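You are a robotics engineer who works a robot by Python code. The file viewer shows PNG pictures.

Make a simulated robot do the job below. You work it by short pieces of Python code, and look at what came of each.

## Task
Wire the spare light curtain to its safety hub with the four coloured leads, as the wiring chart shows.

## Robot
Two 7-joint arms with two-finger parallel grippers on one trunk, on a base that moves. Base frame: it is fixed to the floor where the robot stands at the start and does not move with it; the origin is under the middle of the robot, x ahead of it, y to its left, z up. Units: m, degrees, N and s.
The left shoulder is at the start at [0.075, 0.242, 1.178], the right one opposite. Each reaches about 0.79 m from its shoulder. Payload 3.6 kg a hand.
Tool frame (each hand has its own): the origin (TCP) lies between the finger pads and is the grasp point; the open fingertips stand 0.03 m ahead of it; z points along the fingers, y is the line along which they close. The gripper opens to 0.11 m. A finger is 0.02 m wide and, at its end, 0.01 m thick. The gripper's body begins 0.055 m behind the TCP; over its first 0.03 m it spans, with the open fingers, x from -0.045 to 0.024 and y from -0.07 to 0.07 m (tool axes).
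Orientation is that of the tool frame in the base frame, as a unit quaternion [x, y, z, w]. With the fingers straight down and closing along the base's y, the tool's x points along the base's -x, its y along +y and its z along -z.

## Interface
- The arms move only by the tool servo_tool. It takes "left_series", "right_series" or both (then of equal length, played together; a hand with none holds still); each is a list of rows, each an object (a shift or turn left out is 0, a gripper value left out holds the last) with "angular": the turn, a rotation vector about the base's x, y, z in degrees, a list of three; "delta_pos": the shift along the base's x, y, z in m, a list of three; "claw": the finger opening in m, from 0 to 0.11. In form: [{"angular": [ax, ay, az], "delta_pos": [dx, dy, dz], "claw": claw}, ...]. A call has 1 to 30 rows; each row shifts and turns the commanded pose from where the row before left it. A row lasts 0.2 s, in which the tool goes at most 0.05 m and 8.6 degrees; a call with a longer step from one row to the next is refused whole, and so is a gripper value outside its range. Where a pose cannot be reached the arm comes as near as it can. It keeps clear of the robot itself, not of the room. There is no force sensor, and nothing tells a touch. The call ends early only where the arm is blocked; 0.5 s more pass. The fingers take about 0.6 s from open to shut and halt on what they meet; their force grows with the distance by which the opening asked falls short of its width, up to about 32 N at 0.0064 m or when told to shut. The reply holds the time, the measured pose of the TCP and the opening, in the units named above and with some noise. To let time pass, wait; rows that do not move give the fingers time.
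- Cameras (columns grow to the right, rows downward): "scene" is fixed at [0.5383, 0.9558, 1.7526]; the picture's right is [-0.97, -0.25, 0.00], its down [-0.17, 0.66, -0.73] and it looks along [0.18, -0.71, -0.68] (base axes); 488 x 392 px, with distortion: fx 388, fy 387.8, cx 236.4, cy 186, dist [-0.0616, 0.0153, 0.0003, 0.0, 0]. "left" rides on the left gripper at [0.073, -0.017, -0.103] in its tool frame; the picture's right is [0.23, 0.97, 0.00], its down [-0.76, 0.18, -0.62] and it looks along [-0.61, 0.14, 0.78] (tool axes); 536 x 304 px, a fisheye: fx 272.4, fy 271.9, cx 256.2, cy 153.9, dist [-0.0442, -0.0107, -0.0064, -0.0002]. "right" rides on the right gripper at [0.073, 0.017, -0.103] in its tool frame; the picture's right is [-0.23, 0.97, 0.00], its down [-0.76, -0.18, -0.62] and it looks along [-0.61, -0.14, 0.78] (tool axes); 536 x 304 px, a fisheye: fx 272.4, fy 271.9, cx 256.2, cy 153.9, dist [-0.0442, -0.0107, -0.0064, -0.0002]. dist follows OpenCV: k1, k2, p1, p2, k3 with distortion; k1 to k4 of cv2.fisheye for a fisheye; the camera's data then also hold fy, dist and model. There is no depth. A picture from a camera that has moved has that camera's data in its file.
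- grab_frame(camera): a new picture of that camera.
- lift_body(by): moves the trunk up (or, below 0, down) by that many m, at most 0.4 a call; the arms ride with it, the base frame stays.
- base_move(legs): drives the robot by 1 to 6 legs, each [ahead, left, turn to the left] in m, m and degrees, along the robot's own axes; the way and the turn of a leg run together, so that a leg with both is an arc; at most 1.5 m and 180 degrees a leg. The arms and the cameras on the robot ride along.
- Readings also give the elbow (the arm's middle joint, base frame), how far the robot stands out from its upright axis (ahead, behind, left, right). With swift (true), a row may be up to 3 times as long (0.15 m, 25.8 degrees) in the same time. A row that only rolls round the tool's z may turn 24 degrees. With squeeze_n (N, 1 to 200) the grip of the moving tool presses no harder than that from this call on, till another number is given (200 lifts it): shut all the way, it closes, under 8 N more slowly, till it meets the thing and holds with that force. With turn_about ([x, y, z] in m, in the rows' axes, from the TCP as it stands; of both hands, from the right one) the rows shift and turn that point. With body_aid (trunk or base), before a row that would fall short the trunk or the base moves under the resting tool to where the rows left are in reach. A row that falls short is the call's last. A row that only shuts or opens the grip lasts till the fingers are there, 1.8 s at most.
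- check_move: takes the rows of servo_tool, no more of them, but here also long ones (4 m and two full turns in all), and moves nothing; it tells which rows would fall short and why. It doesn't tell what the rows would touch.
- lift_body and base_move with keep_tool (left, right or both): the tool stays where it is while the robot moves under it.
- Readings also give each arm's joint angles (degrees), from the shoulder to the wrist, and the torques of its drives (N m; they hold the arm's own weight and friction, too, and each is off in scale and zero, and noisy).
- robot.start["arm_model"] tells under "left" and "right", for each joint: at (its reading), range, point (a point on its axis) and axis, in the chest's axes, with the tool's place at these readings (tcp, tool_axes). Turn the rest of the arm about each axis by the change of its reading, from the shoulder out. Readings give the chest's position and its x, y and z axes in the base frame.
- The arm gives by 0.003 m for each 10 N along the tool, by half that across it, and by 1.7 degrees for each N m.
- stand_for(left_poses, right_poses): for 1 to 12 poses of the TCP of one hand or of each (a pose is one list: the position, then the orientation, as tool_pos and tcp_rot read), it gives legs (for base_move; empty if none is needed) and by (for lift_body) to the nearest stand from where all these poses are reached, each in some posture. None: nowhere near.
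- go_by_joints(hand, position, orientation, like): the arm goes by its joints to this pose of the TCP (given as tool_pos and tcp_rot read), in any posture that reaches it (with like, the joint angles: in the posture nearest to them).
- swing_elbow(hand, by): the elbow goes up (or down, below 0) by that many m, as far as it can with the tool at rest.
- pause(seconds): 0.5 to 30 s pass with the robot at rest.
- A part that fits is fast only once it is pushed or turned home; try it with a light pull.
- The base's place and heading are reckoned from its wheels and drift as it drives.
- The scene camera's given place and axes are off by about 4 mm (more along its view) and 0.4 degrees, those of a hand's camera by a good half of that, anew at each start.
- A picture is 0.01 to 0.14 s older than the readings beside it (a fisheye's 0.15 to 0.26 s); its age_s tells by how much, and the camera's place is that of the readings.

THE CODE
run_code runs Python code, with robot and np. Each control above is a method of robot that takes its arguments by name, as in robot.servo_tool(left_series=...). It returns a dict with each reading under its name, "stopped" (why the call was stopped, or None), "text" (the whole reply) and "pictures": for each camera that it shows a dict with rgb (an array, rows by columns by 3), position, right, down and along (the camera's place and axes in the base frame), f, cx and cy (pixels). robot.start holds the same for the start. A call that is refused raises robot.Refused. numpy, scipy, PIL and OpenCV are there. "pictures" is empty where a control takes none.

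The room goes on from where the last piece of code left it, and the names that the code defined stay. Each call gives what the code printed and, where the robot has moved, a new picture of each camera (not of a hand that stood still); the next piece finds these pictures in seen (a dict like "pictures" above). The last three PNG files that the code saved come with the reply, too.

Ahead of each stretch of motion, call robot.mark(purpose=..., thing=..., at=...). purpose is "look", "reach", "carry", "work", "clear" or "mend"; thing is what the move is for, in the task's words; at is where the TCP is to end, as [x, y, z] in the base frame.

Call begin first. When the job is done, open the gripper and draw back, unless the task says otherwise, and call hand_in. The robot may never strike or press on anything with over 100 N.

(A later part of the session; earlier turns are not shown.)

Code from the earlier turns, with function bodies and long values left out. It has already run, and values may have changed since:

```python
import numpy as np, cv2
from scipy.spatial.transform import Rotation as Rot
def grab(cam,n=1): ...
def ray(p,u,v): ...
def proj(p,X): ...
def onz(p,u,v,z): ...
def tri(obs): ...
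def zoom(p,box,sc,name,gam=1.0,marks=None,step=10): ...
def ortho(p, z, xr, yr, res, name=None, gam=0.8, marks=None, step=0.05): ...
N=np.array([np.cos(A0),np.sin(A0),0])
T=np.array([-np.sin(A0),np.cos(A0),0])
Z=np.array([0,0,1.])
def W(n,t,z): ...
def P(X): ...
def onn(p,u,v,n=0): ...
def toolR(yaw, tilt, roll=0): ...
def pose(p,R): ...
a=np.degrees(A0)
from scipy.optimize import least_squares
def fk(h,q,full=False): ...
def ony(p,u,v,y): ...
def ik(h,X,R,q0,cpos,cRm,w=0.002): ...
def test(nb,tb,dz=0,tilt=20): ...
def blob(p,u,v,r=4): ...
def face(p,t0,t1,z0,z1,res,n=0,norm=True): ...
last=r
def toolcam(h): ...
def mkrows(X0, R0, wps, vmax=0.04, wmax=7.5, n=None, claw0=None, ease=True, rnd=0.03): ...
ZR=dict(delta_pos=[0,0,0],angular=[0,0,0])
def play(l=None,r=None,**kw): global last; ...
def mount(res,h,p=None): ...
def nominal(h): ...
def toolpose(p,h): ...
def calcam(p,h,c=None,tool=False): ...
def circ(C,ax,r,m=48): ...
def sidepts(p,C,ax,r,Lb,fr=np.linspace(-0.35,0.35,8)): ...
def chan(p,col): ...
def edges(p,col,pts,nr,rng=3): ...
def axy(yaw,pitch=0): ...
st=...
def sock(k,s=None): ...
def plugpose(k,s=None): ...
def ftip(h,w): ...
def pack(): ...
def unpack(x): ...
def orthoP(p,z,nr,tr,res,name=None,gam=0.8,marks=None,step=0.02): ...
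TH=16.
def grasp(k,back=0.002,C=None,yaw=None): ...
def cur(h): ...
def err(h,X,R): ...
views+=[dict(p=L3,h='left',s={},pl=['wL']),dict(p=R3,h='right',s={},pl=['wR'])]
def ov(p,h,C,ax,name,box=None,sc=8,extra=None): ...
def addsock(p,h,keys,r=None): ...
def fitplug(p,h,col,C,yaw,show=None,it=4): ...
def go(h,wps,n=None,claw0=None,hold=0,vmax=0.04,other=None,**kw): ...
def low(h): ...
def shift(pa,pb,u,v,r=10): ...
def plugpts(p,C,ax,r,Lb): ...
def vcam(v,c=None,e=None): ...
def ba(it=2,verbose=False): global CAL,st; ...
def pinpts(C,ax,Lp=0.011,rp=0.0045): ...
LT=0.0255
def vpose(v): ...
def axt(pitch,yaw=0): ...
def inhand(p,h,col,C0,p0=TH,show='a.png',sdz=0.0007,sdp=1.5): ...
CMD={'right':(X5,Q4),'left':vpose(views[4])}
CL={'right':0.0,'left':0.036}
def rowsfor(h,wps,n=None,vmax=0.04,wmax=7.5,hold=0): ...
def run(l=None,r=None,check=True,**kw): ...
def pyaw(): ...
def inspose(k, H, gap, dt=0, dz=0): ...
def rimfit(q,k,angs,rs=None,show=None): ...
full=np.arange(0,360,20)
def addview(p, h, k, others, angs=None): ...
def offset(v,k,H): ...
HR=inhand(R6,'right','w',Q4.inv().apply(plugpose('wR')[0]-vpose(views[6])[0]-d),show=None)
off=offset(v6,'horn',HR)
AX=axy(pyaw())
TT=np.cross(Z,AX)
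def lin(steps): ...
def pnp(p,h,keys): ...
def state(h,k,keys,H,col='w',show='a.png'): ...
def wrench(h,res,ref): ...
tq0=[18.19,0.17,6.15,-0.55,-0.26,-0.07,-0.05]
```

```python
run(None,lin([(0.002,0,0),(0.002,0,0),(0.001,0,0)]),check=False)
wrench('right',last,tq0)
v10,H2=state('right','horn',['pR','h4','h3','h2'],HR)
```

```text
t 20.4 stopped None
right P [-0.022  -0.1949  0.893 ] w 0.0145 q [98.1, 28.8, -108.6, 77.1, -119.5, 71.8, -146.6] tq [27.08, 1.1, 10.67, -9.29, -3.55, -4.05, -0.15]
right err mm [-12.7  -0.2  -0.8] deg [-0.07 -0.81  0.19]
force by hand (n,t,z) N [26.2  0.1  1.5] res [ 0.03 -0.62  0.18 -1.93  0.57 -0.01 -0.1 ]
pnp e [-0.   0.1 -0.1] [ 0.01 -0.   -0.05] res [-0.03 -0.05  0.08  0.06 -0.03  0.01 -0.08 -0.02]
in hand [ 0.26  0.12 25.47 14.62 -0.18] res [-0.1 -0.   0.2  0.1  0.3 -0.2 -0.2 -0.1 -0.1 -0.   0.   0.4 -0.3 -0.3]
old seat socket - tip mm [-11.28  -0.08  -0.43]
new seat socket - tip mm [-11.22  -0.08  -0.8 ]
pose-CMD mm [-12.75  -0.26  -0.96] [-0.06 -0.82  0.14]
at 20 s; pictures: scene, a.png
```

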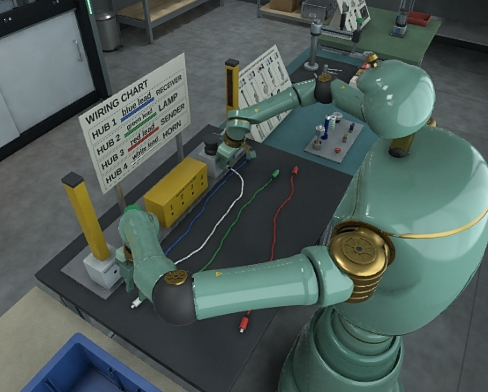

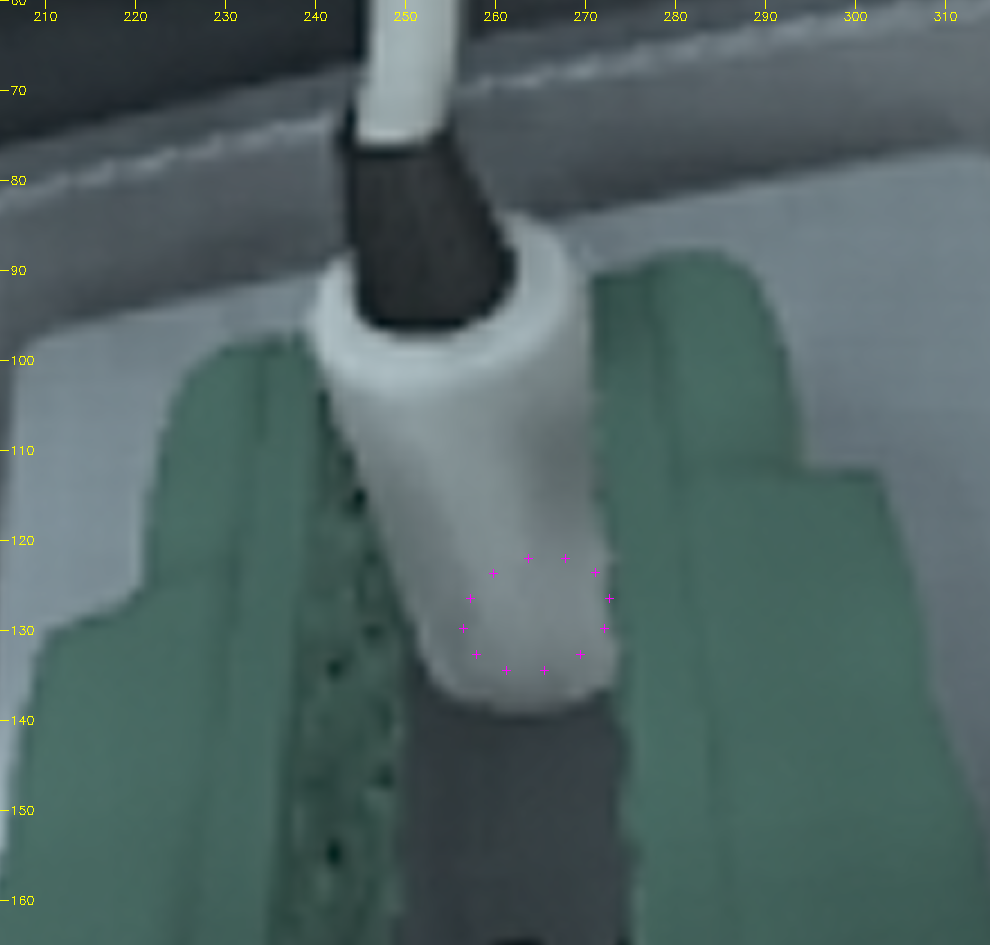

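```python
run(None,lin([(0.002,0,0),(0.0015,0,0)]),check=False)
wrench('right',last,tq0)
v11,H2=state('right','horn',['pR','h4','h3','h2'],HR)
print(last['chest position'],last['robot x, y, heading'])
```

```text
t 21.0 stopped None
right P [-0.0219 -0.1949  0.893 ] w 0.0145 q [98.0, 28.5, -108.6, 76.6, -119.4, 71.8, -146.7] tq [29.57, 0.93, 12.09, -10.18, -4.35, -5.38, -0.11]
right err mm [-16.1   0.6  -2. ] deg [ 0.04 -0.68 -0.07]
force by hand (n,t,z) N [33.2  2.   1.6] res [ 0.28 -0.13  0.05 -1.61  0.56 -0.07 -0.06]
pnp e [-0.2 -0.4  1.1] [-0.06  0.02  0.04] res [-0.    0.07  0.03  0.02 -0.04 -0.06  0.   -0.02]
in hand [ 0.29  0.11 25.45 14.45 -0.23] res [-0.  -0.1  0.3  0.1  0.3 -0.3  0.  -0.5 -0.1 -0.  -0.   0.4 -0.5 -0.3]
old seat socket - tip mm [-11.26  -0.17  -0.36]
new seat socket - tip mm [-11.16  -0.14  -0.81]
pose-CMD mm [-16.2   -0.07  -0.94] [-0.02 -0.66 -0.03]
[0.3515, 0.2873, 1.1814] [0.3029, 0.2983, -17.2]
at 21 s; pictures: scene, a.png
```

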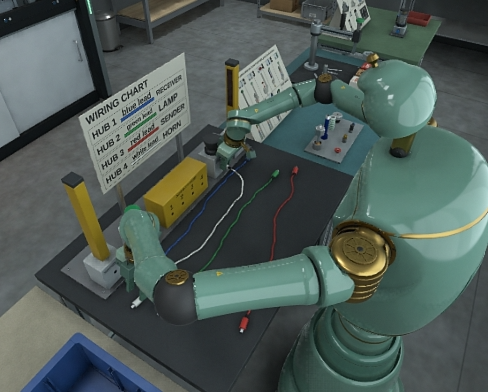

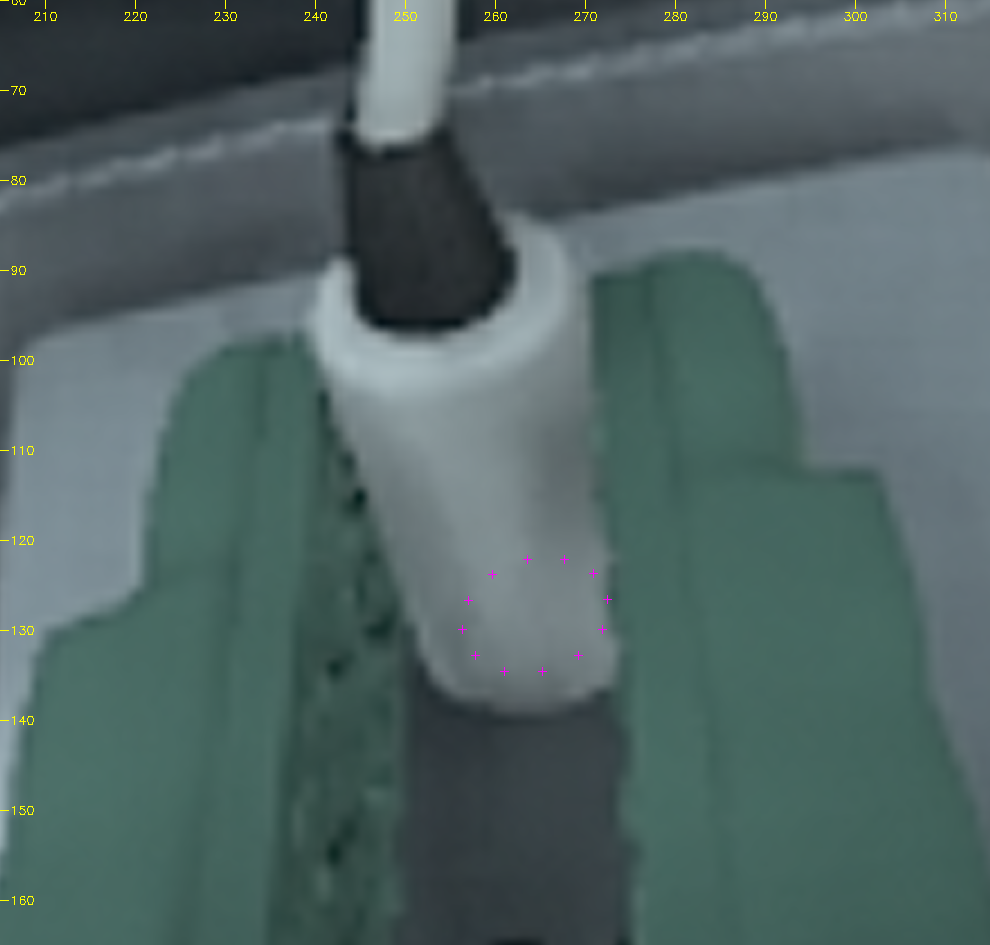

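```python
robot.mark(purpose='work',thing="light pull on the white lead's plug in HORN",at=[float(x) for x in CMD['right'][0]-0.019*AX])
run(None,lin([(-0.006,0,0),(-0.006,0,0),(-0.004,0,0),(-0.0028,0,0)]),check=False)
wrench('right',last,tq0)
v12,H2=state('right','horn',['pR','h4','h3','h2'],HR)
print(last['chest position'])
```

```text
t 22.1 stopped None
right P [-0.0221 -0.1949  0.893 ] w 0.0145 q [98.6, 29.7, -108.8, 79.1, -120.2, 72.0, -145.5] tq [18.59, -0.02, 6.12, 0.12, 0.68, 0.85, -0.15]
right err mm [ 3.8  0.9 -1.5] deg [ 0.03 -0.78  0.29]
force by hand (n,t,z) N [-6.8 -1.   4.1] res [ 0.28 -0.31 -0.04 -0.66  0.21 -0.01 -0.1 ]
pnp e [-1.6 -1.   0.5] [-0.03  0.01 -0.06] res [-0.07 -0.02  0.12  0.03 -0.06  0.02 -0.13 -0.02]
in hand [ 0.29  0.14 25.44 14.61 -0.08] res [-0.1 -0.1  0.2  0.1  0.3 -0.3 -0.2  0.1 -0.2 -0.   0.   0.3 -0.5 -0.3]
old seat socket - tip mm [-11.3    0.05  -0.39]
new seat socket - tip mm [-11.2   -0.02  -0.78]
pose-CMD mm [ 2.59 -0.46 -0.97] [ 0.   -0.77  0.23]
[0.3577, 0.2858, 1.1819]
at 22 s; pictures: scene, left, a.png
```

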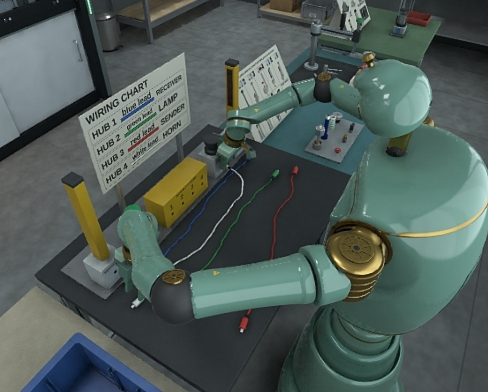

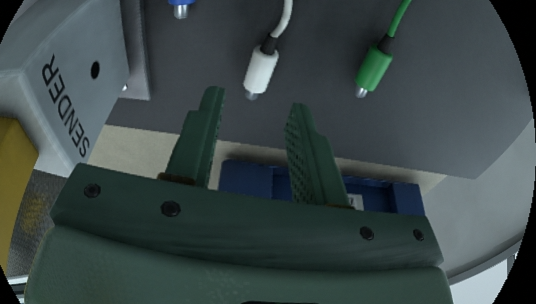

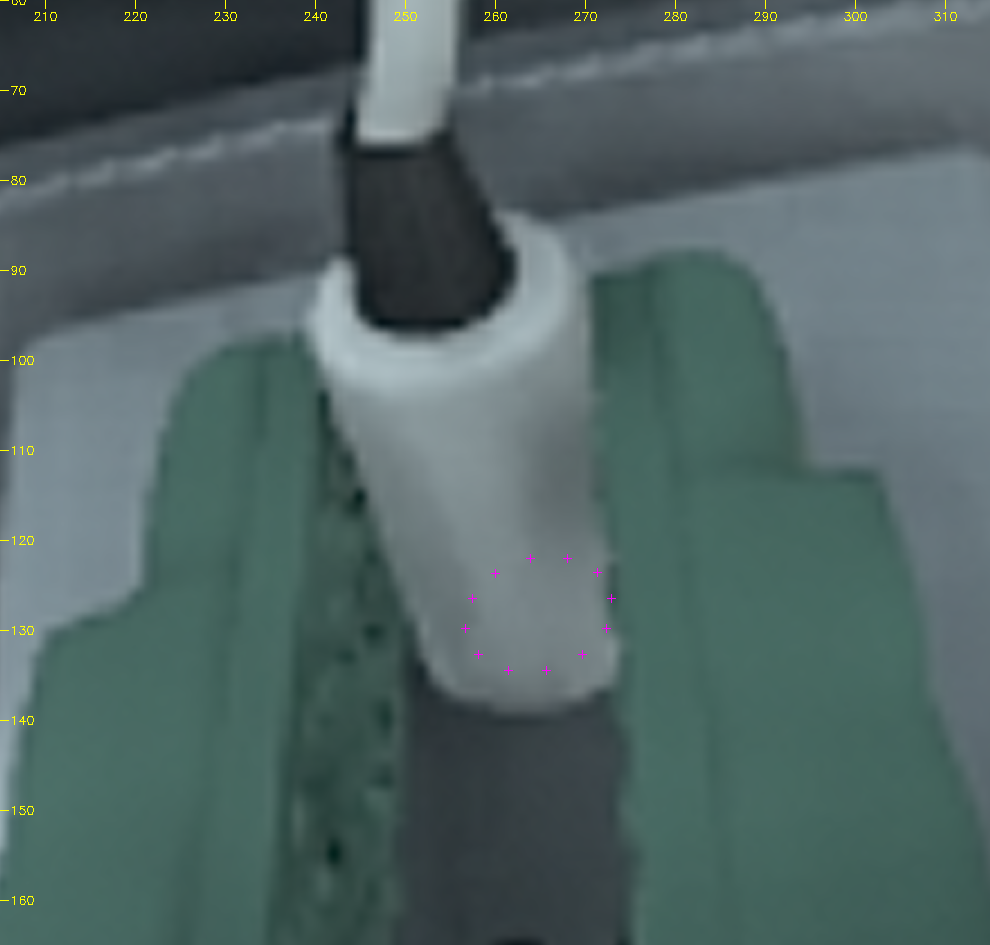

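```python
def fitplug(p,h,col,C,yaw,show=None,it=5,q=None):
    q=q or calcam(p,h);x=np.r_[P(C)[:2],yaw*0.001]
    for i in range(it):
        g=lambda x:plugpts(q,W(x[0],x[1],st['zc']),axy(x[2]*1000),0.0079,0.0279)
        E=edges(q,col,*g(x),5 if i<2 else 2.5)
        sol=least_squares(lambda x:((proj(q,g(x)[0])-E[0])*E[1]).sum(1)/0.3,x,loss='soft_l1',x_scale=0.001);x=sol.x
    print('plug',col,x*[1,1,1000],'res',np.round(sol.fun*0.3,1))
    C=W(x[0],x[1],st['zc'])
    if show:
        c=proj(q,C).astype(int);zoom(p,(c[0]-60,c[1]-50,c[0]+60,c[1]+60),7,show,0.8,proj(q,g(x)[0]))
    return C,x[2]*1000
def findplug(p,h,col,uv,yaw,show=None,q=None):
    q=q or calcam(p,h);return fitplug(p,h,col,onz(q,*uv,st['zc']),yaw,show,q=q)
def release(h,pull=0.0026,w=0.034):
    return [dict(delta_pos=[float(x) for x in pull*AX],angular=[0,0,0]),dict(delta_pos=[0,0,0],angular=[0,0,0],claw=w)]
def after(h,rows):
    X,R=CMD[h];c=CL[h]
    for x in rows:
        X=X+np.array(x['delta_pos']);R=Rot.from_rotvec(x['angular'],degrees=True)*R;c=x.get('claw',c)
    return X,R,c
L6=grab('left',5)
CwL,ywL=findplug(L6,'left','w',(261,70),80,'a.png')
print(P(toolpose(L6,'left')[0])-P(CMD['left'][0]))
```

```text
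plug w [-0.0865  0.3617 83.3484] res [ 0.2 -0.1  0.1  0.1  0.   0.1 -0.1  0.3 -0.3  0.2  0.4 -0.  -0.2  0.3  0.2 -0.1 -0.2 -0.2 -0.5 -0.2 -0.2 -0.1 -0.2 -0.4]
[ 0.0004  0.0004 -0.0006]
at 22 s; pictures: a.png
```

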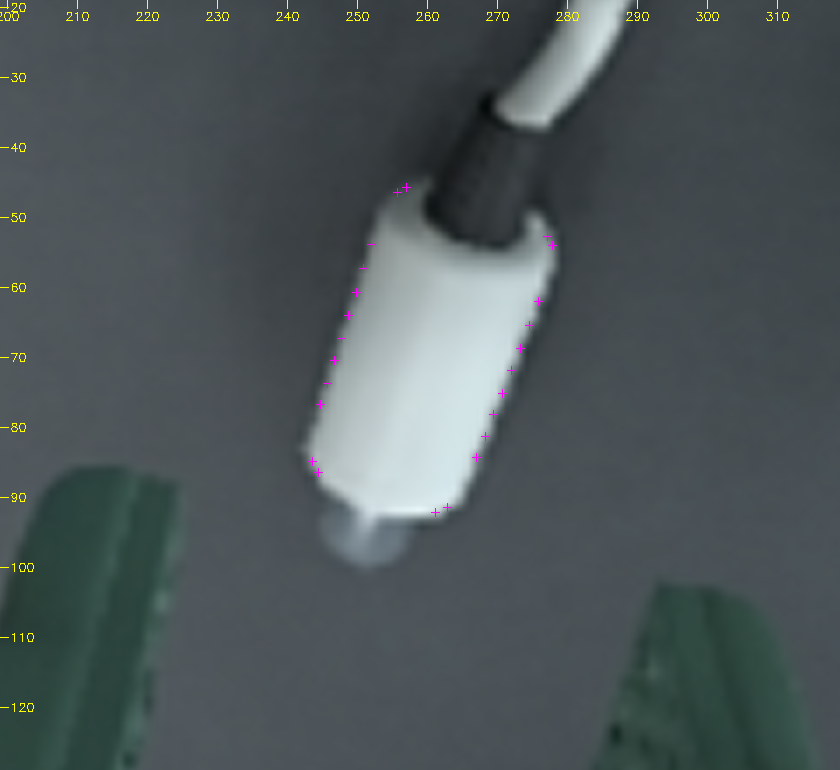

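```python
def hover(g,d=0.04,w=0.036): return (g[0]-d*g[2],g[1],w)
rel=release('right');X,R,c=after('right',rel);zt=R.apply([0,0,1.])
up=X-0.035*zt
rel+=mkrows(X,R,[(up,R)],n=2,ease=False)
robot.mark(purpose='clear',thing="white lead's plug in HORN",at=[float(x) for x in up])
run(None,rel,check=False)
R7=grab('right',5)
gR=grasp('gR');gl=grasp(None,C=CwL,yaw=ywL,back=0.001)
X,R=CMD['right']
rr=rowsfor('right',[(X-0.04*N-0.015*T+0.005*Z,Rot.from_euler('z',-22,degrees=True)*R),hover(gR)],vmax=0.03)
l=rowsfor('left',[(gl[0]-0.018*gl[2],gl[1],0.032),(gl[0],gl[1],0.030)],n=7)
l=[ZR]*(len(rr)-len(l))+l
robot.mark(purpose='reach',thing="white lead's other plug and green lead's plug",at=[float(x) for x in gl[0]])
run(l,rr)
L7=grab('left',5);R8=grab('right',5)
fitplug(L7,'left','w',CwL,ywL,'a.png');low('left')
zoom(R7,(180,0,340,130),7,'b.png',0.7)
```

```text
t 23.6 stopped None
right P [-0.0345 -0.198   0.9292] w 0.0346 q [103.0, 31.8, -108.8, 83.3, -118.6, 76.2, -146.7] tq [17.2, -0.98, 6.47, -1.09, -0.08, -0.06, -0.11]
right err mm [-2.9 -4.   1. ] deg [0.13 0.12 0.13]
t 27.1 stopped None
left P [-0.0866  0.3542  0.854 ] w 0.0299 q [94.1, 45.4, -110.0, 81.2, -130.4, 89.5, -81.4] tq [15.73, 0.65, 6.14, -0.46, -0.28, 0.05, -0.05]
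right P [-0.1726 -0.2722  0.8898] w 0.0353 q [97.3, 44.6, -108.0, 106.3, -136.2, 104.0, -57.9] tq [15.07, -0.52, 5.89, 0.09, -0.08, 0.1, -0.11]
left err mm [1.  0.6 0.7] deg [-0.02 -0.    0.03]
right err mm [-0.4 -0.8 -1.5] deg [ 0.56 -0.33  0.4 ]
plug w [-0.0856  0.3617 83.7035] res [-0.  -0.2  0.2  0.1 -0.1  0.5 -0.2 -0.5 -0.1 -0.   0.2 -0.2 -0.1  0.1 -0.4  0.  -0.4 -0.8 -0.3 -0.3 -0.2 -0.  -0.5 -0.5]
lowest finger corner above bench mm 1.9136298604235311
at 27 s; pictures: scene, right, left, a.png, b.png
```

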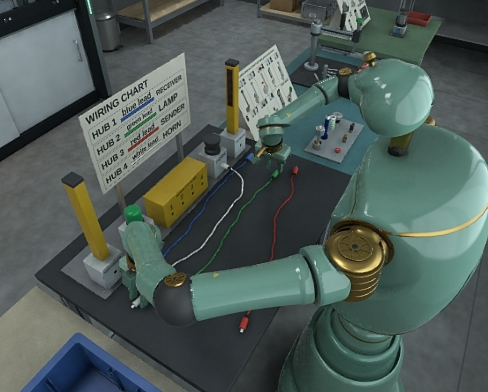

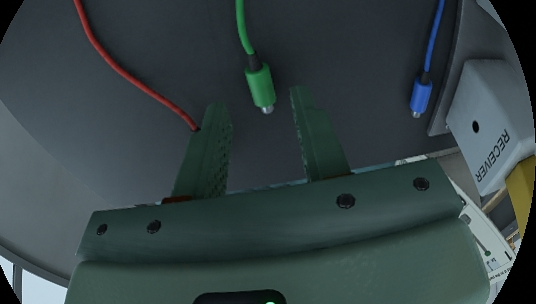

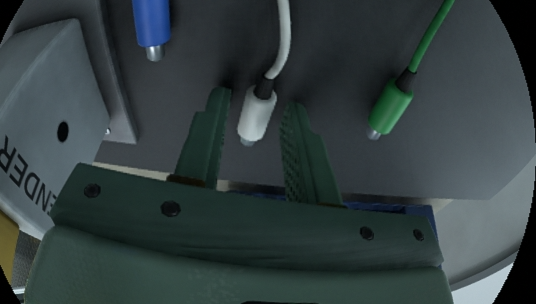

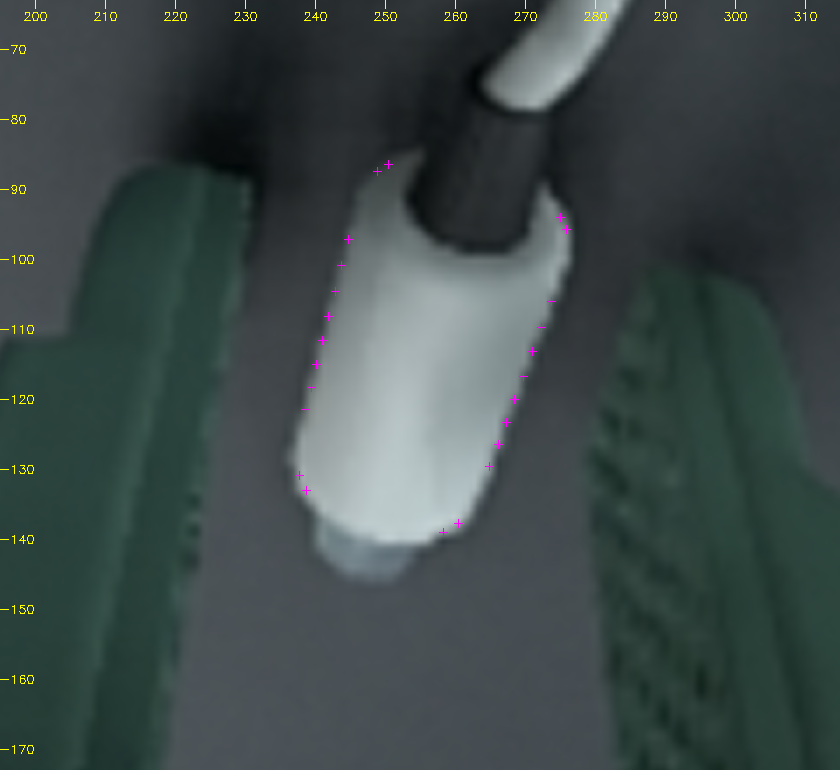

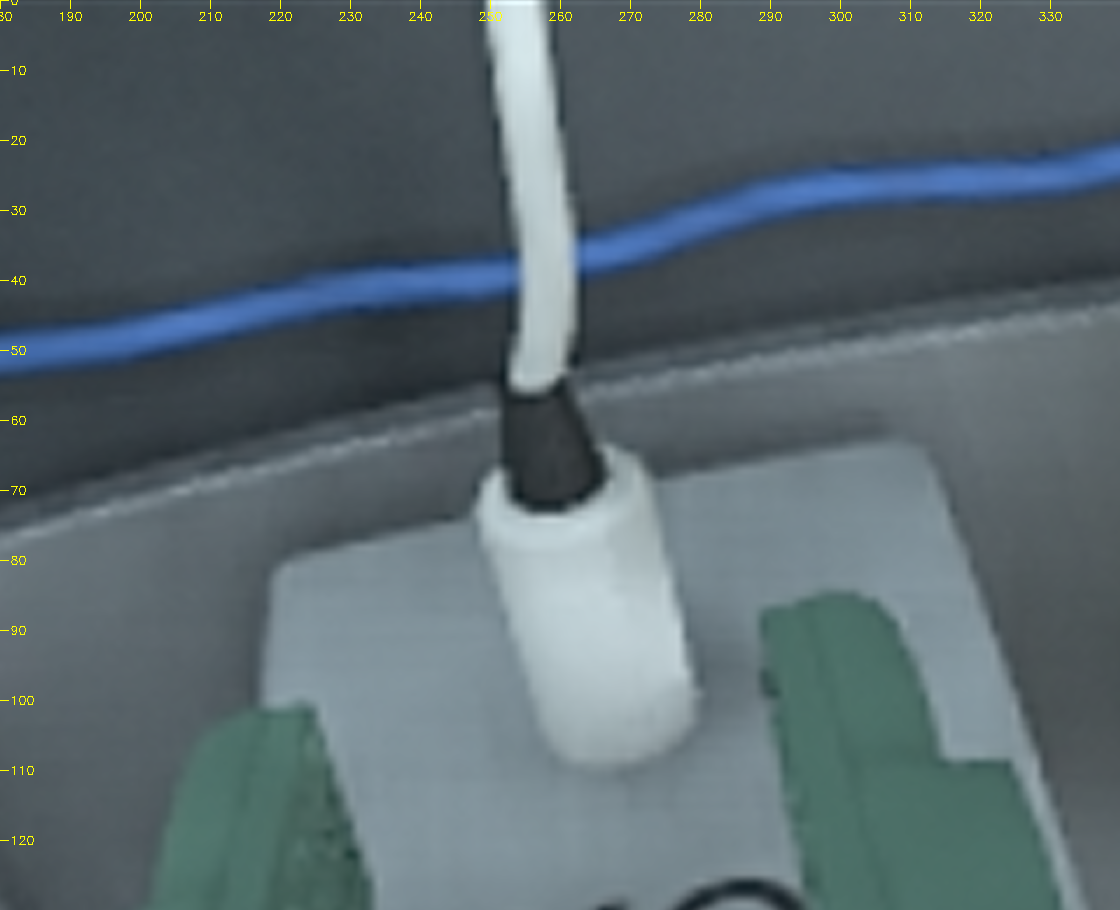

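```python
def close(h,dz=0): 
    rows=[dict(delta_pos=[0,0,float(dz)],angular=[0,0,0],claw=0.0)]
    if h=='left': run(rows,None,check=False)
    else: run(None,rows,check=False)
def seat0(h,p,col,C,yaw):
    # plug in the tool frame from the picture taken just before closing; tool height from command and picture
    v=dict(p=p,h=h,e=np.zeros(6));vcam(v);v['e'][2]=0.5*(CMD[h][0][2]-v['X'][2]);q=vcam(v)
    C,yaw=fitplug(p,h,col,C,yaw,q=q);X,R=vpose(v);Ct=R.inv().apply(C-X);A=R.inv().apply(axy(yaw))
    print('seat before closing',Ct*1000,A);return Ct,np.degrees(np.arcsin(A[2]))
s0=seat0('left',L7,'w',CwL,ywL)
close('left')
L8=grab('left',5)
HL=inhand(L8,'left','w',s0[0],s0[1],show='a.png')
```

```text
plug w [-0.0856  0.3614 83.7189] res [ 0.  -0.2  0.3  0.2 -0.1  0.5 -0.1 -0.4 -0.1  0.   0.3 -0.2 -0.1  0.2 -0.3  0.1 -0.3 -0.7 -0.2 -0.2 -0.2  0.  -0.4 -0.4]
seat before closing [-0.0027 -0.0264 26.1659] [-0.9613  0.0059  0.2753]
t 27.7 stopped None
left P [-0.0861  0.3543  0.8535] w 0.0145 q [94.0, 45.2, -110.0, 81.0, -130.4, 89.5, -81.5] tq [15.73, -0.07, 6.06, -0.4, -0.24, 0.0, -0.04]
left err mm [-0.1  0.3 -0. ] deg [ 0.03  0.04 -0.06]
in hand [-0.03 -0.14 26.16 15.79 -0.14] res [-0.1 -0.1  0.1 -0.1  0.1  0.1  0.3 -0.1 -0.2  0.  -0.   0.  -0.3 -0. ]
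at 28 s; pictures: scene, left, a.png
```

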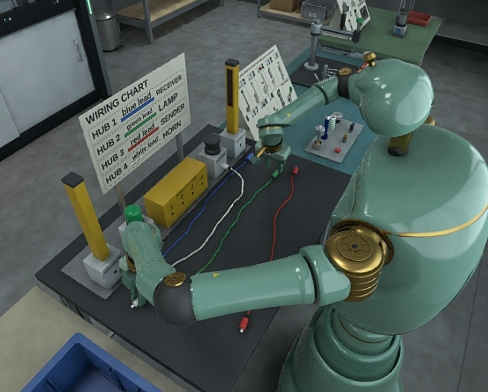

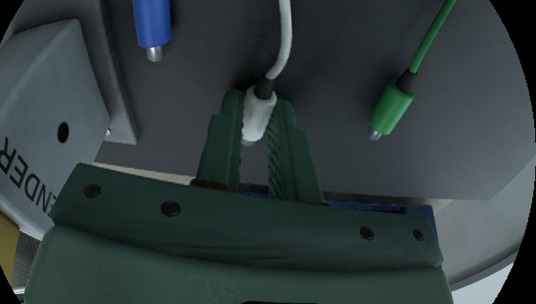

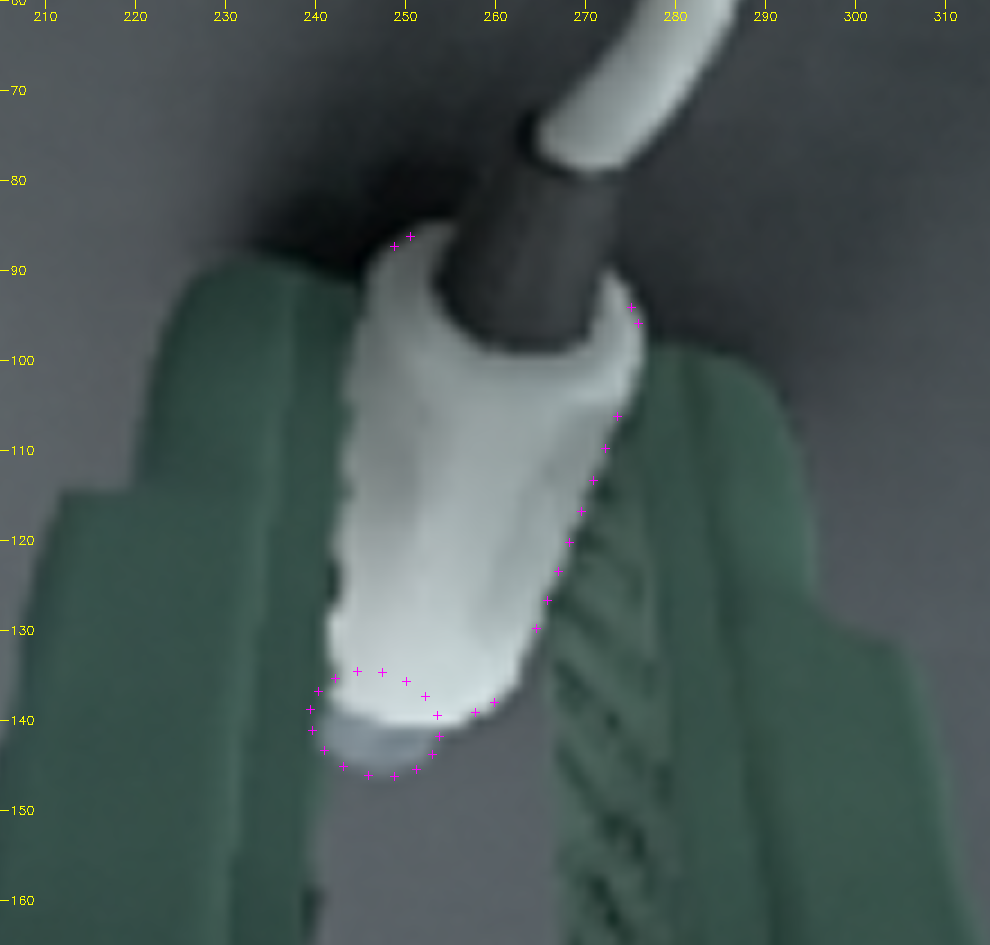

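```python
R8=grab('right',5)
v=pnp(R8,'right',['pR'])
CgR,ygR=fitplug(R8,'right','g',plugpose('gR')[0],-91.4,q=vcam(v))
print('pose-CMD',(P(vpose(v)[0])-P(CMD['right'][0]))*1000)
gR=grasp(None,C=CgR,yaw=ygR,back=0.001)
robot.mark(purpose='reach',thing="green lead's right plug",at=[float(x) for x in gR[0]])
run(None,rowsfor('right',[(gR[0],gR[1],0.030)],n=5))
R9=grab('right',5);low('right')
fitplug(R9,'right','g',CgR,ygR,'a.png')
s0=seat0('right',R9,'g',CgR,ygR)
```

```text
pnp e [-0.6 -0.5  0.4] [-0.   -0.   -0.01] res [-0.01  0.01]
plug g [ -0.173   -0.2892 -91.2731] res [ 0.1 -0.   0.2  0.1  0.2  0.   0.2  0.1  0.1  0.2 -0.   0.   0.1  0.2  0.1  0.1  0.  -0.  -0.  -0.1 -0.2  0.1  0.  -0.1]
pose-CMD [-0.7805 -1.3442 -1.1075]
t 29.0 stopped None
right P [-0.1737 -0.281   0.8526] w 0.0305 q [92.6, 44.6, -108.8, 103.4, -138.0, 99.5, -56.5] tq [14.83, 0.66, 5.92, 0.8, -0.19, 0.04, -0.07]
right err mm [-0.9 -0.6 -0.5] deg [ 0.35 -0.14 -0.06]
lowest finger corner above bench mm 0.7014672475159565
plug g [ -0.1722  -0.2885 -91.4252] res [0.4 0.2 0.5 0.2 0.3 0.2 0.1 0.4 0.1 0.4 0.4 0.4 0.3 0.4 0.3 0.3 0.6 0.5 0.6 0.4 0.1 0.4 0.3 0.4]
plug g [ -0.1722  -0.2887 -91.4089] res [0.4 0.2 0.4 0.1 0.3 0.2 0.1 0.4 0.1 0.4 0.4 0.4 0.3 0.3 0.2 0.2 0.5 0.4 0.5 0.3 0.1 0.3 0.3 0.4]
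seat before closing [-0.1614  1.6175 25.5305] [-0.9631 -0.0012  0.2693]
at 29 s; pictures: scene, right, a.png
```

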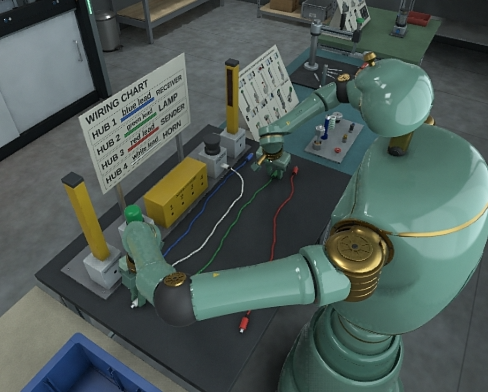

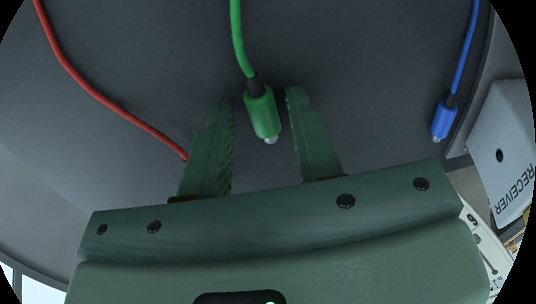

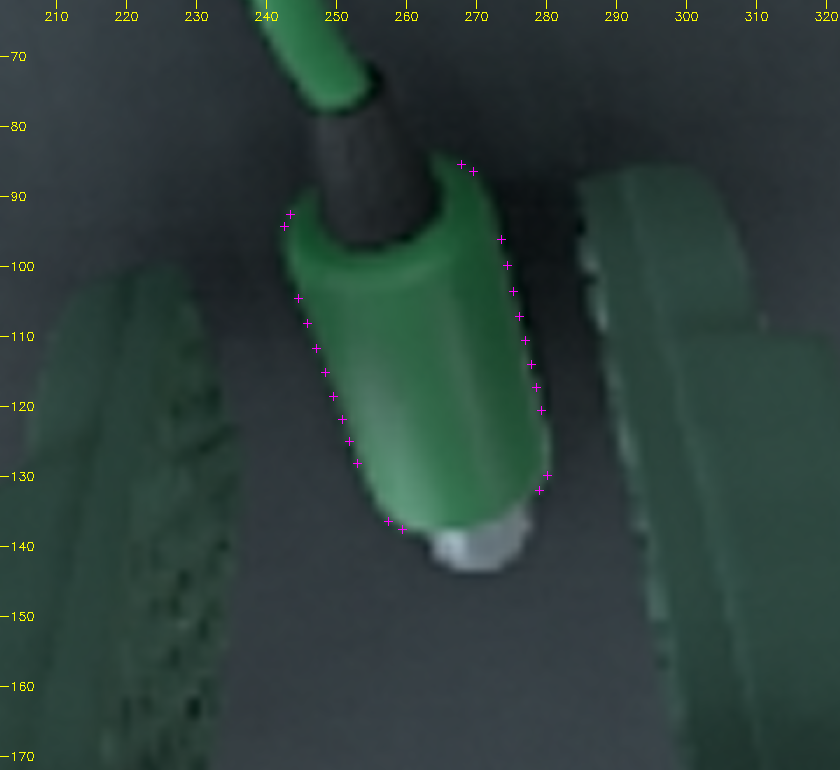

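```python
run(None,[dict(delta_pos=[float(x) for x in 0.0012*N],angular=[0,0,0],claw=0.0)],check=False)
R10=grab('right',5)
HR=inhand(R10,'right','g',s0[0],s0[1],show=None)
pre=inspose('h4',HL,0.014)
X,R=CMD['left']
l=rowsfor('left',[(X+0.04*Z-0.015*T,R),(W(-0.115,0.20,0.93),toolR(a+48,TH)),(W(-0.10,-0.03,0.91),toolR(a+8,TH)),(inspose('h4',HL,0.028)[0]+0.002*T,pre[1]),pre],vmax=0.035)
X,R=CMD['right']
rr=rowsfor('right',[(X+0.025*Z+0.003*T,R),(W(-0.175,-0.262,0.925),toolR(a-50,TH))],n=9)
print(len(l))
robot.mark(purpose='carry',thing="white lead's plug to HUB 4",at=[float(x) for x in pre[0]])
run(l,rr)
L9=grab('left',6)
HL2=inhand(L9,'left','w',HL[0],np.degrees(np.arcsin(HL[1][2])),show='a.png')
```

```text
t 29.7 stopped None
right P [-0.1722 -0.2803  0.853 ] w 0.0144 q [92.7, 44.4, -108.7, 103.1, -137.8, 99.6, -56.7] tq [15.1, 0.42, 5.95, 0.68, -0.14, 0.12, -0.08]
right err mm [0.3 1.4 0.4] deg [ 0.36 -0.14 -0.05]
in hand [-0.87  0.21 25.54 15.24  0.15] res [-0.4  0.   0.3  0.1  0.2  0.  -0.1  0.2 -0.2 -0.1 -0.5 -0.3  0.3  0. ]
17
t 34.3 stopped None
left P [-0.0458 -0.0736  0.8945] w 0.0145 q [95.1, -9.0, -107.6, 52.0, -119.5, 79.1, -137.2] tq [17.57, -0.44, 5.35, -1.29, -0.19, -0.07, -0.1]
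right P [-0.1753 -0.2641  0.9251] w 0.0144 q [106.0, 48.7, -112.9, 117.2, -137.0, 95.8, -87.9] tq [13.86, -0.73, 6.07, -0.17, -0.21, 0.02, -0.11]
left err mm [-1.   1.   1.5] deg [-0.31  0.05  0.05]
right err mm [-1.8 -0.7 -0.8] deg [ 0.35 -0.11  0.05]
in hand [-0.07 -0.16 26.2  15.66 -0.06] res [-0.  -0.1  0.1 -0.1  0.   0.2  0.3 -0.2 -0.1  0.  -0.1  0.  -0.2  0. ]
at 34 s; pictures: scene, right, left, a.png
```

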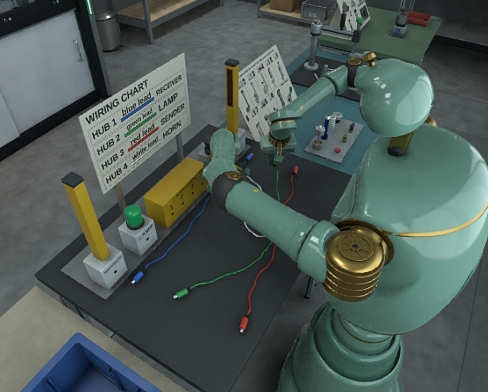

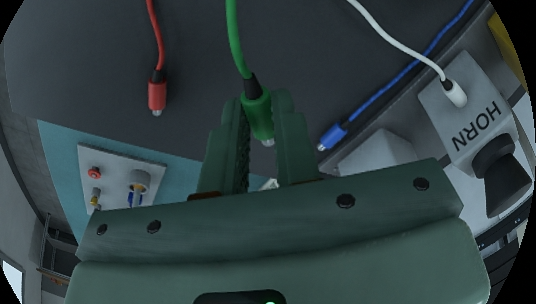

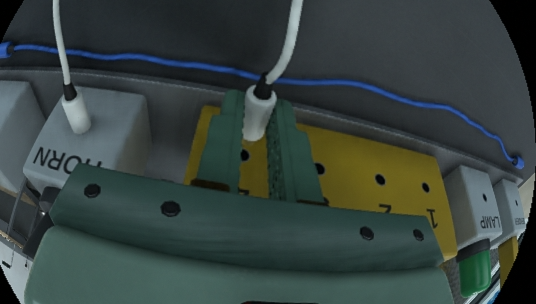

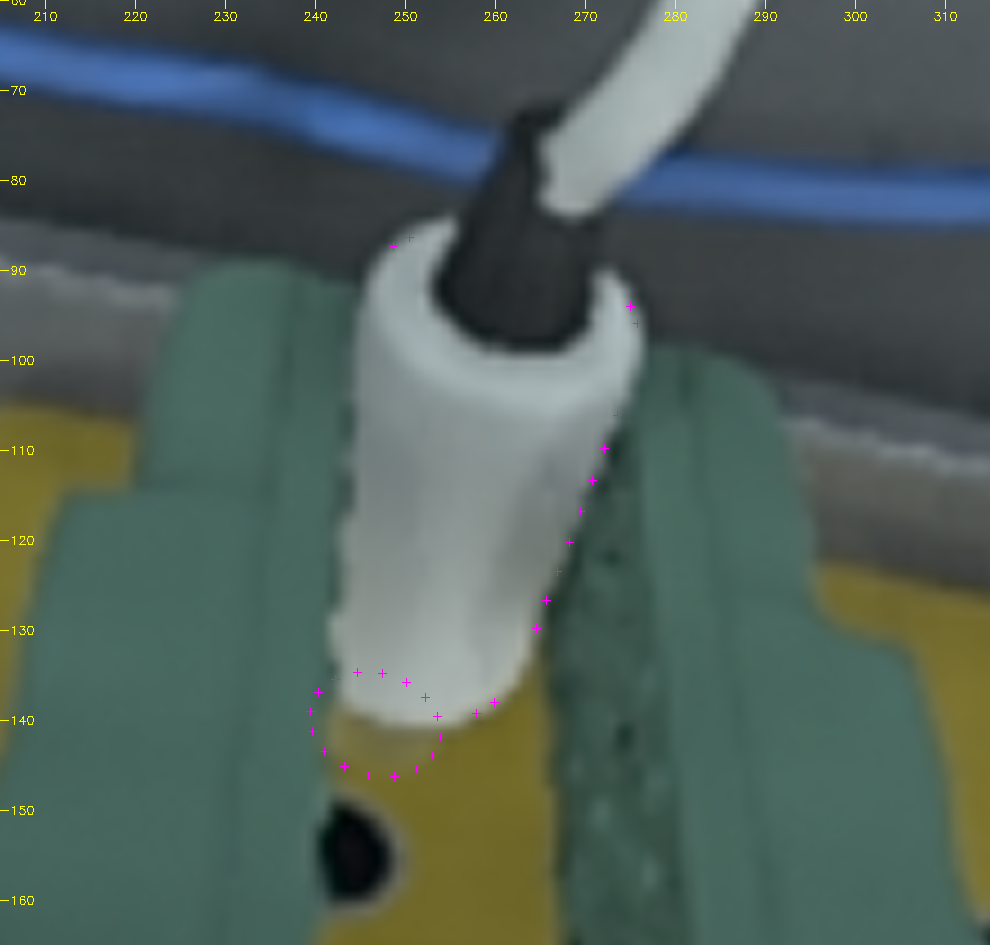

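```python
v13=addview(L9,'left','h4',['h2','h1','lamp'],np.arange(-85,86,10))
views.append(dict(p=L7,h='left',s={'pL':rimfit(calcam(L7,'left'),'pL',full,0.0049)},pl=['gL']))
ba(2)
s0L=seat0('left',L7,'w',CwL,ywL) if False else None
HL=inhand(L9,'left','w',HL[0],np.degrees(np.arcsin(HL[1][2])),show=None)
off=offset(v13,'h4',HL)
X7,Q7=vpose(views[-1]);C7,y7=fitplug(L7,'left','w',CwL,ywL,q=vcam(views[-1]));print(Q7.inv().apply(C7-X7)*1000)
```

```text
h2 rim dt,dz,r mm [1.06 0.97 4.76] uv [379.76 179.09] rms 0.16
h1 rim dt,dz,r mm [1.65 0.86 4.7 ] uv [425.29 187.09] rms 0.09
lamp rim dt,dz,r mm [2.69 0.55 4.88] uv [484.13 197.22] rms 0.21
h4 rim dt,dz,r mm [0.31 1.38 4.84] uv [241.31 154.53] rms 0.21
pL rim dt,dz,r mm [-0.47  0.84  4.86] uv [ 62.6  131.45] rms 0.12
(9, 'pL') [ 0.   -0.02]; (9, 'gL') [ 0.1  0.1 -0.2 -0.5]; 
{'left': array([-0.0002,  0.0005,  0.0008, -0.0001, -0.0012,  0.0045]), 'right': array([ 0.0007, -0.0013, -0.0017,  0.0033, -0.002 , -0.0017])}
{'zc': np.float64(0.8281), 'r': np.float64(0.0079), 'Lb': np.float64(0.0279), 'zs': np.float64(0.87), 'n0': np.float64(0.0004), 'sl': np.float64(0.0131), 'ts': array([ 0.3401,  0.205 ,  0.0863,  0.0322, -0.0218, -0.0759, -0.1949, -0.3294]), 'fg': array([0.0098, 0.0009, 0.0301]), 'pl': array([[ -0.0347,   0.303 ,  88.8827],
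       [ -0.0859,   0.3772,  86.0196],
       [ -0.1584,   0.3416,  88.6838],
       [ -0.044 ,  -0.3281, -90.7757],
       [ -0.1238,  -0.2524, -93.2405],
       [ -0.1732,  -0.29  , -91.3694],
       [ -0.2282,  -0.3437, -78.0637]])}
sd [0.0004 0.0003 0.0006 0.0014 0.0019 0.0013 0.0003 0.0003 0.0006 0.0013 0.0017 0.0012 0.0007 0.     0.0003 0.0007 0.0005 0.0011 0.0006 0.0005]
left [-0.1 -0.3  0.3] [-0.05 -0.01  0.1 ]
right [0.2 0.4 0.4] [-0.   -0.05 -0.01]
left [ 0.5 -1.  -0.2] [-0.04 -0.01 -0.  ]
right [-0.2  1.   0.4] [ 0.05 -0.    0.01]
left [-0.4  0.2  0.3] [ 0.01  0.01 -0.  ]
right [ 0.7  0.3 -0.8] [-0.   -0.02 -0.01]
right [-1.2 -0.9  0. ] [-0.  0. -0.]
right [0.6 0.2 0.4] [-0.05  0.01  0.01]
left [ 0.1 -0.2 -1.1] [ 0.05 -0.01 -0.06]
left [-0.4  0.2 -0. ] [ 0.01  0.03 -0.02]
in hand [-0.08 -0.17 26.22 15.75 -0.07] res [-0.  -0.1  0.1 -0.1  0.   0.2  0.3 -0.2 -0.1  0.  -0.1  0.1 -0.2  0. ]
socket - tip: gap,t,z mm [14.33 -0.66  0.24] plug yaw,pitch err -0.08 0.08 pose-CMD [-0.8  0.8  0.4]
plug w [-0.086   0.3619 83.6496] res [ 0.  -0.2  0.2  0.1 -0.1  0.5 -0.2 -0.4 -0.1 -0.   0.3 -0.2 -0.1  0.2 -0.3  0.1 -0.3 -0.8 -0.2 -0.2 -0.2 -0.  -0.4 -0.5]
[-0.2428  0.0281 26.6331]
at 34 s; pictures: none, as the robot has not moved
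```

```python
import io,contextlib
def state(h,k,keys,H,col='w',show='a.png'):
    p=grab(h,5);v=pnp(p,h,keys);X,R=vpose(v)
    H2=inhand(p,h,col,H[0],p0=np.degrees(np.arcsin(H[1][2])),show=None)
    e=sock(k)-X-R.apply(H2[0]+LT*H2[1]);out=np.array([e@AX,e@TT,e[2]]);print('>>> socket - tip mm',np.round(out*1000,2))
    e=X-CMD[h][0];lag=np.array([e@AX,e@TT,e[2]]);print('pose-CMD mm',np.round(lag*1000,2),np.round((R*CMD[h][1].inv()).as_rotvec(degrees=True),2))
    if show: zoom(p,(205,60,315,165),7,show,0.7,proj(vcam(v),circ(sock(k),AX,0.0049,12)))
    return -out[0],lag,H2
def runh(h,rows,**kw):
    return run(rows,None,**kw) if h=='left' else run(None,rows,**kw)
def insert(h,k,keys,H,col,off,name):
    tq=last[h+'_joint torques'];g=off[0]
    robot.mark(purpose='work',thing=name,at=[float(x) for x in inspose(k,H,-0.0112)[0]])
    runh(h,lin([(0.35*g,off[1],off[2]),(0.35*g,0,0),(0.3*g,0,0),(0.003,0,0),(0.003,0,0)]))
    wrench(h,last,tq)
    dep,lag,H2=state(h,k,keys,H,col,'a.png')
    if dep<0.0022: print('NOT ENTERED');return None
    return tq
def home(h,k,keys,H,col,tq,name):
    runh(h,lin([(0.004,0,0)]*4+[(0.003,0,0)]),check=False)
    wrench(h,last,tq)
    dep,lag,H2=state(h,k,keys,H,col,'b.png')
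    if dep<0.0104: print('NOT HOME');return False
    back=-lag[0]+0.0026
    robot.mark(purpose='work',thing='light pull on '+name,at=[float(x) for x in CMD[h][0]-back*AX])
    runh(h,lin([(-back*f,0,0) for f in(0.35,0.35,0.2,0.1)]),check=False)
    wrench(h,last,tq)
    dep2,lag,H2=state(h,k,keys,H,col,'c.png')
    print('HOLDS' if dep2>dep-0.0005 else 'CAME LOOSE');return dep2>dep-0.0005
off[2]+=0.0002
nm="white lead's plug in HUB 4"
tq=insert('left','h4',['h2','h1','lamp'],HL,'w',off,nm)
if tq: home('left','h4',['h2','h1','lamp'],HL,'w',tq,nm)
```

```text
t 35.7 stopped None
left P [-0.0286 -0.0765  0.8957] w 0.0145 q [93.5, -13.1, -107.1, 40.9, -117.0, 79.1, -144.7] tq [19.35, -0.2, 4.7, -2.47, -0.75, -1.11, -0.13]
left err mm [-0.8  0.2 -0.4] deg [-0.03  0.42  0.  ]
force by hand (n,t,z) N [ 5.9 -2.  -1.6] res [ 0.85 -0.47 -0.62 -0.13  0.11 -0.03 -0.03]
pnp e [-1.2  1.6  1. ] [ 0.02 -0.   -0.  ] res [-0.08 -0.05  0.18  0.06 -0.08  0.01]
in hand [-0.16 -0.17 26.26 15.87 -0.24] res [-0.1 -0.1  0.1 -0.1  0.   0.1  0.2  0.1 -0.1 -0.1 -0.1  0.  -0.2 -0. ]
>>> socket - tip mm [-4.28 -0.53 -0.07]
pose-CMD mm [-2.5   1.34  0.58] [-0.01  0.41  0.  ]
t 37.0 stopped None
left P [-0.0203 -0.0763  0.896 ] w 0.0146 q [91.4, -19.1, -106.3, 26.3, -114.1, 80.9, -154.6] tq [27.25, 2.31, 3.13, -6.27, -3.32, -6.07, -0.19]
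left err mm [-12.8   0.8   0.3] deg [0.59 1.91 0.5 ]
force by hand (n,t,z) N [32.5 -9.8 -3.4] res [ 1.58 -1.47 -1.99  0.03  0.13 -0.04 -0.09]
pnp e [0.2 0.5 0.5] [ 0.01 -0.   -0.03] res [-0.04 -0.05  0.13  0.04 -0.12  0.03]
in hand [-0.05 -0.17 26.28 15.71 -0.14] res [-0.  -0.1  0.1 -0.1  0.   0.   0.3  0.  -0.1  0.   0.1  0.1 -0.3 -0.1]
>>> socket - tip mm [-12.17  -0.74   0.59]
pose-CMD mm [-12.78   1.17   0.8 ] [0.6  1.9  0.48]
t 38.0 stopped None
left P [-0.0213 -0.0758  0.8949] w 0.0145 q [93.1, -14.2, -107.1, 37.7, -116.3, 78.7, -146.6] tq [17.72, -2.02, 4.44, -1.12, -0.05, -0.18, -0.11]
left err mm [ 1.1  1.1 -0.9] deg [-0.14  0.23  0.11]
force by hand (n,t,z) N [ 0.5 -1.1 -1.7] res [ 0.94 -1.13 -0.89 -0.1   0.02  0.   -0.01]
pnp e [-0.1 -0.4  1.4] [ 0.01 -0.    0.01] res [-0.07 -0.01  0.08  0.06  0.   -0.03]
in hand [ 0.33 -0.22 26.11 14.56 -0.09] res [-0.  -0.  -0.  -0.   0.1  0.1  0.3 -0.1 -0.3 -0.1 -0.3 -0.1 -0.3 -0.2]
>>> socket - tip mm [-11.12   0.04  -0.77]
pose-CMD mm [1.13 0.71 0.56] [-0.13  0.23  0.12]
CAME LOOSE
at 38 s; pictures: scene, left, a.png, b.png, c.png
```

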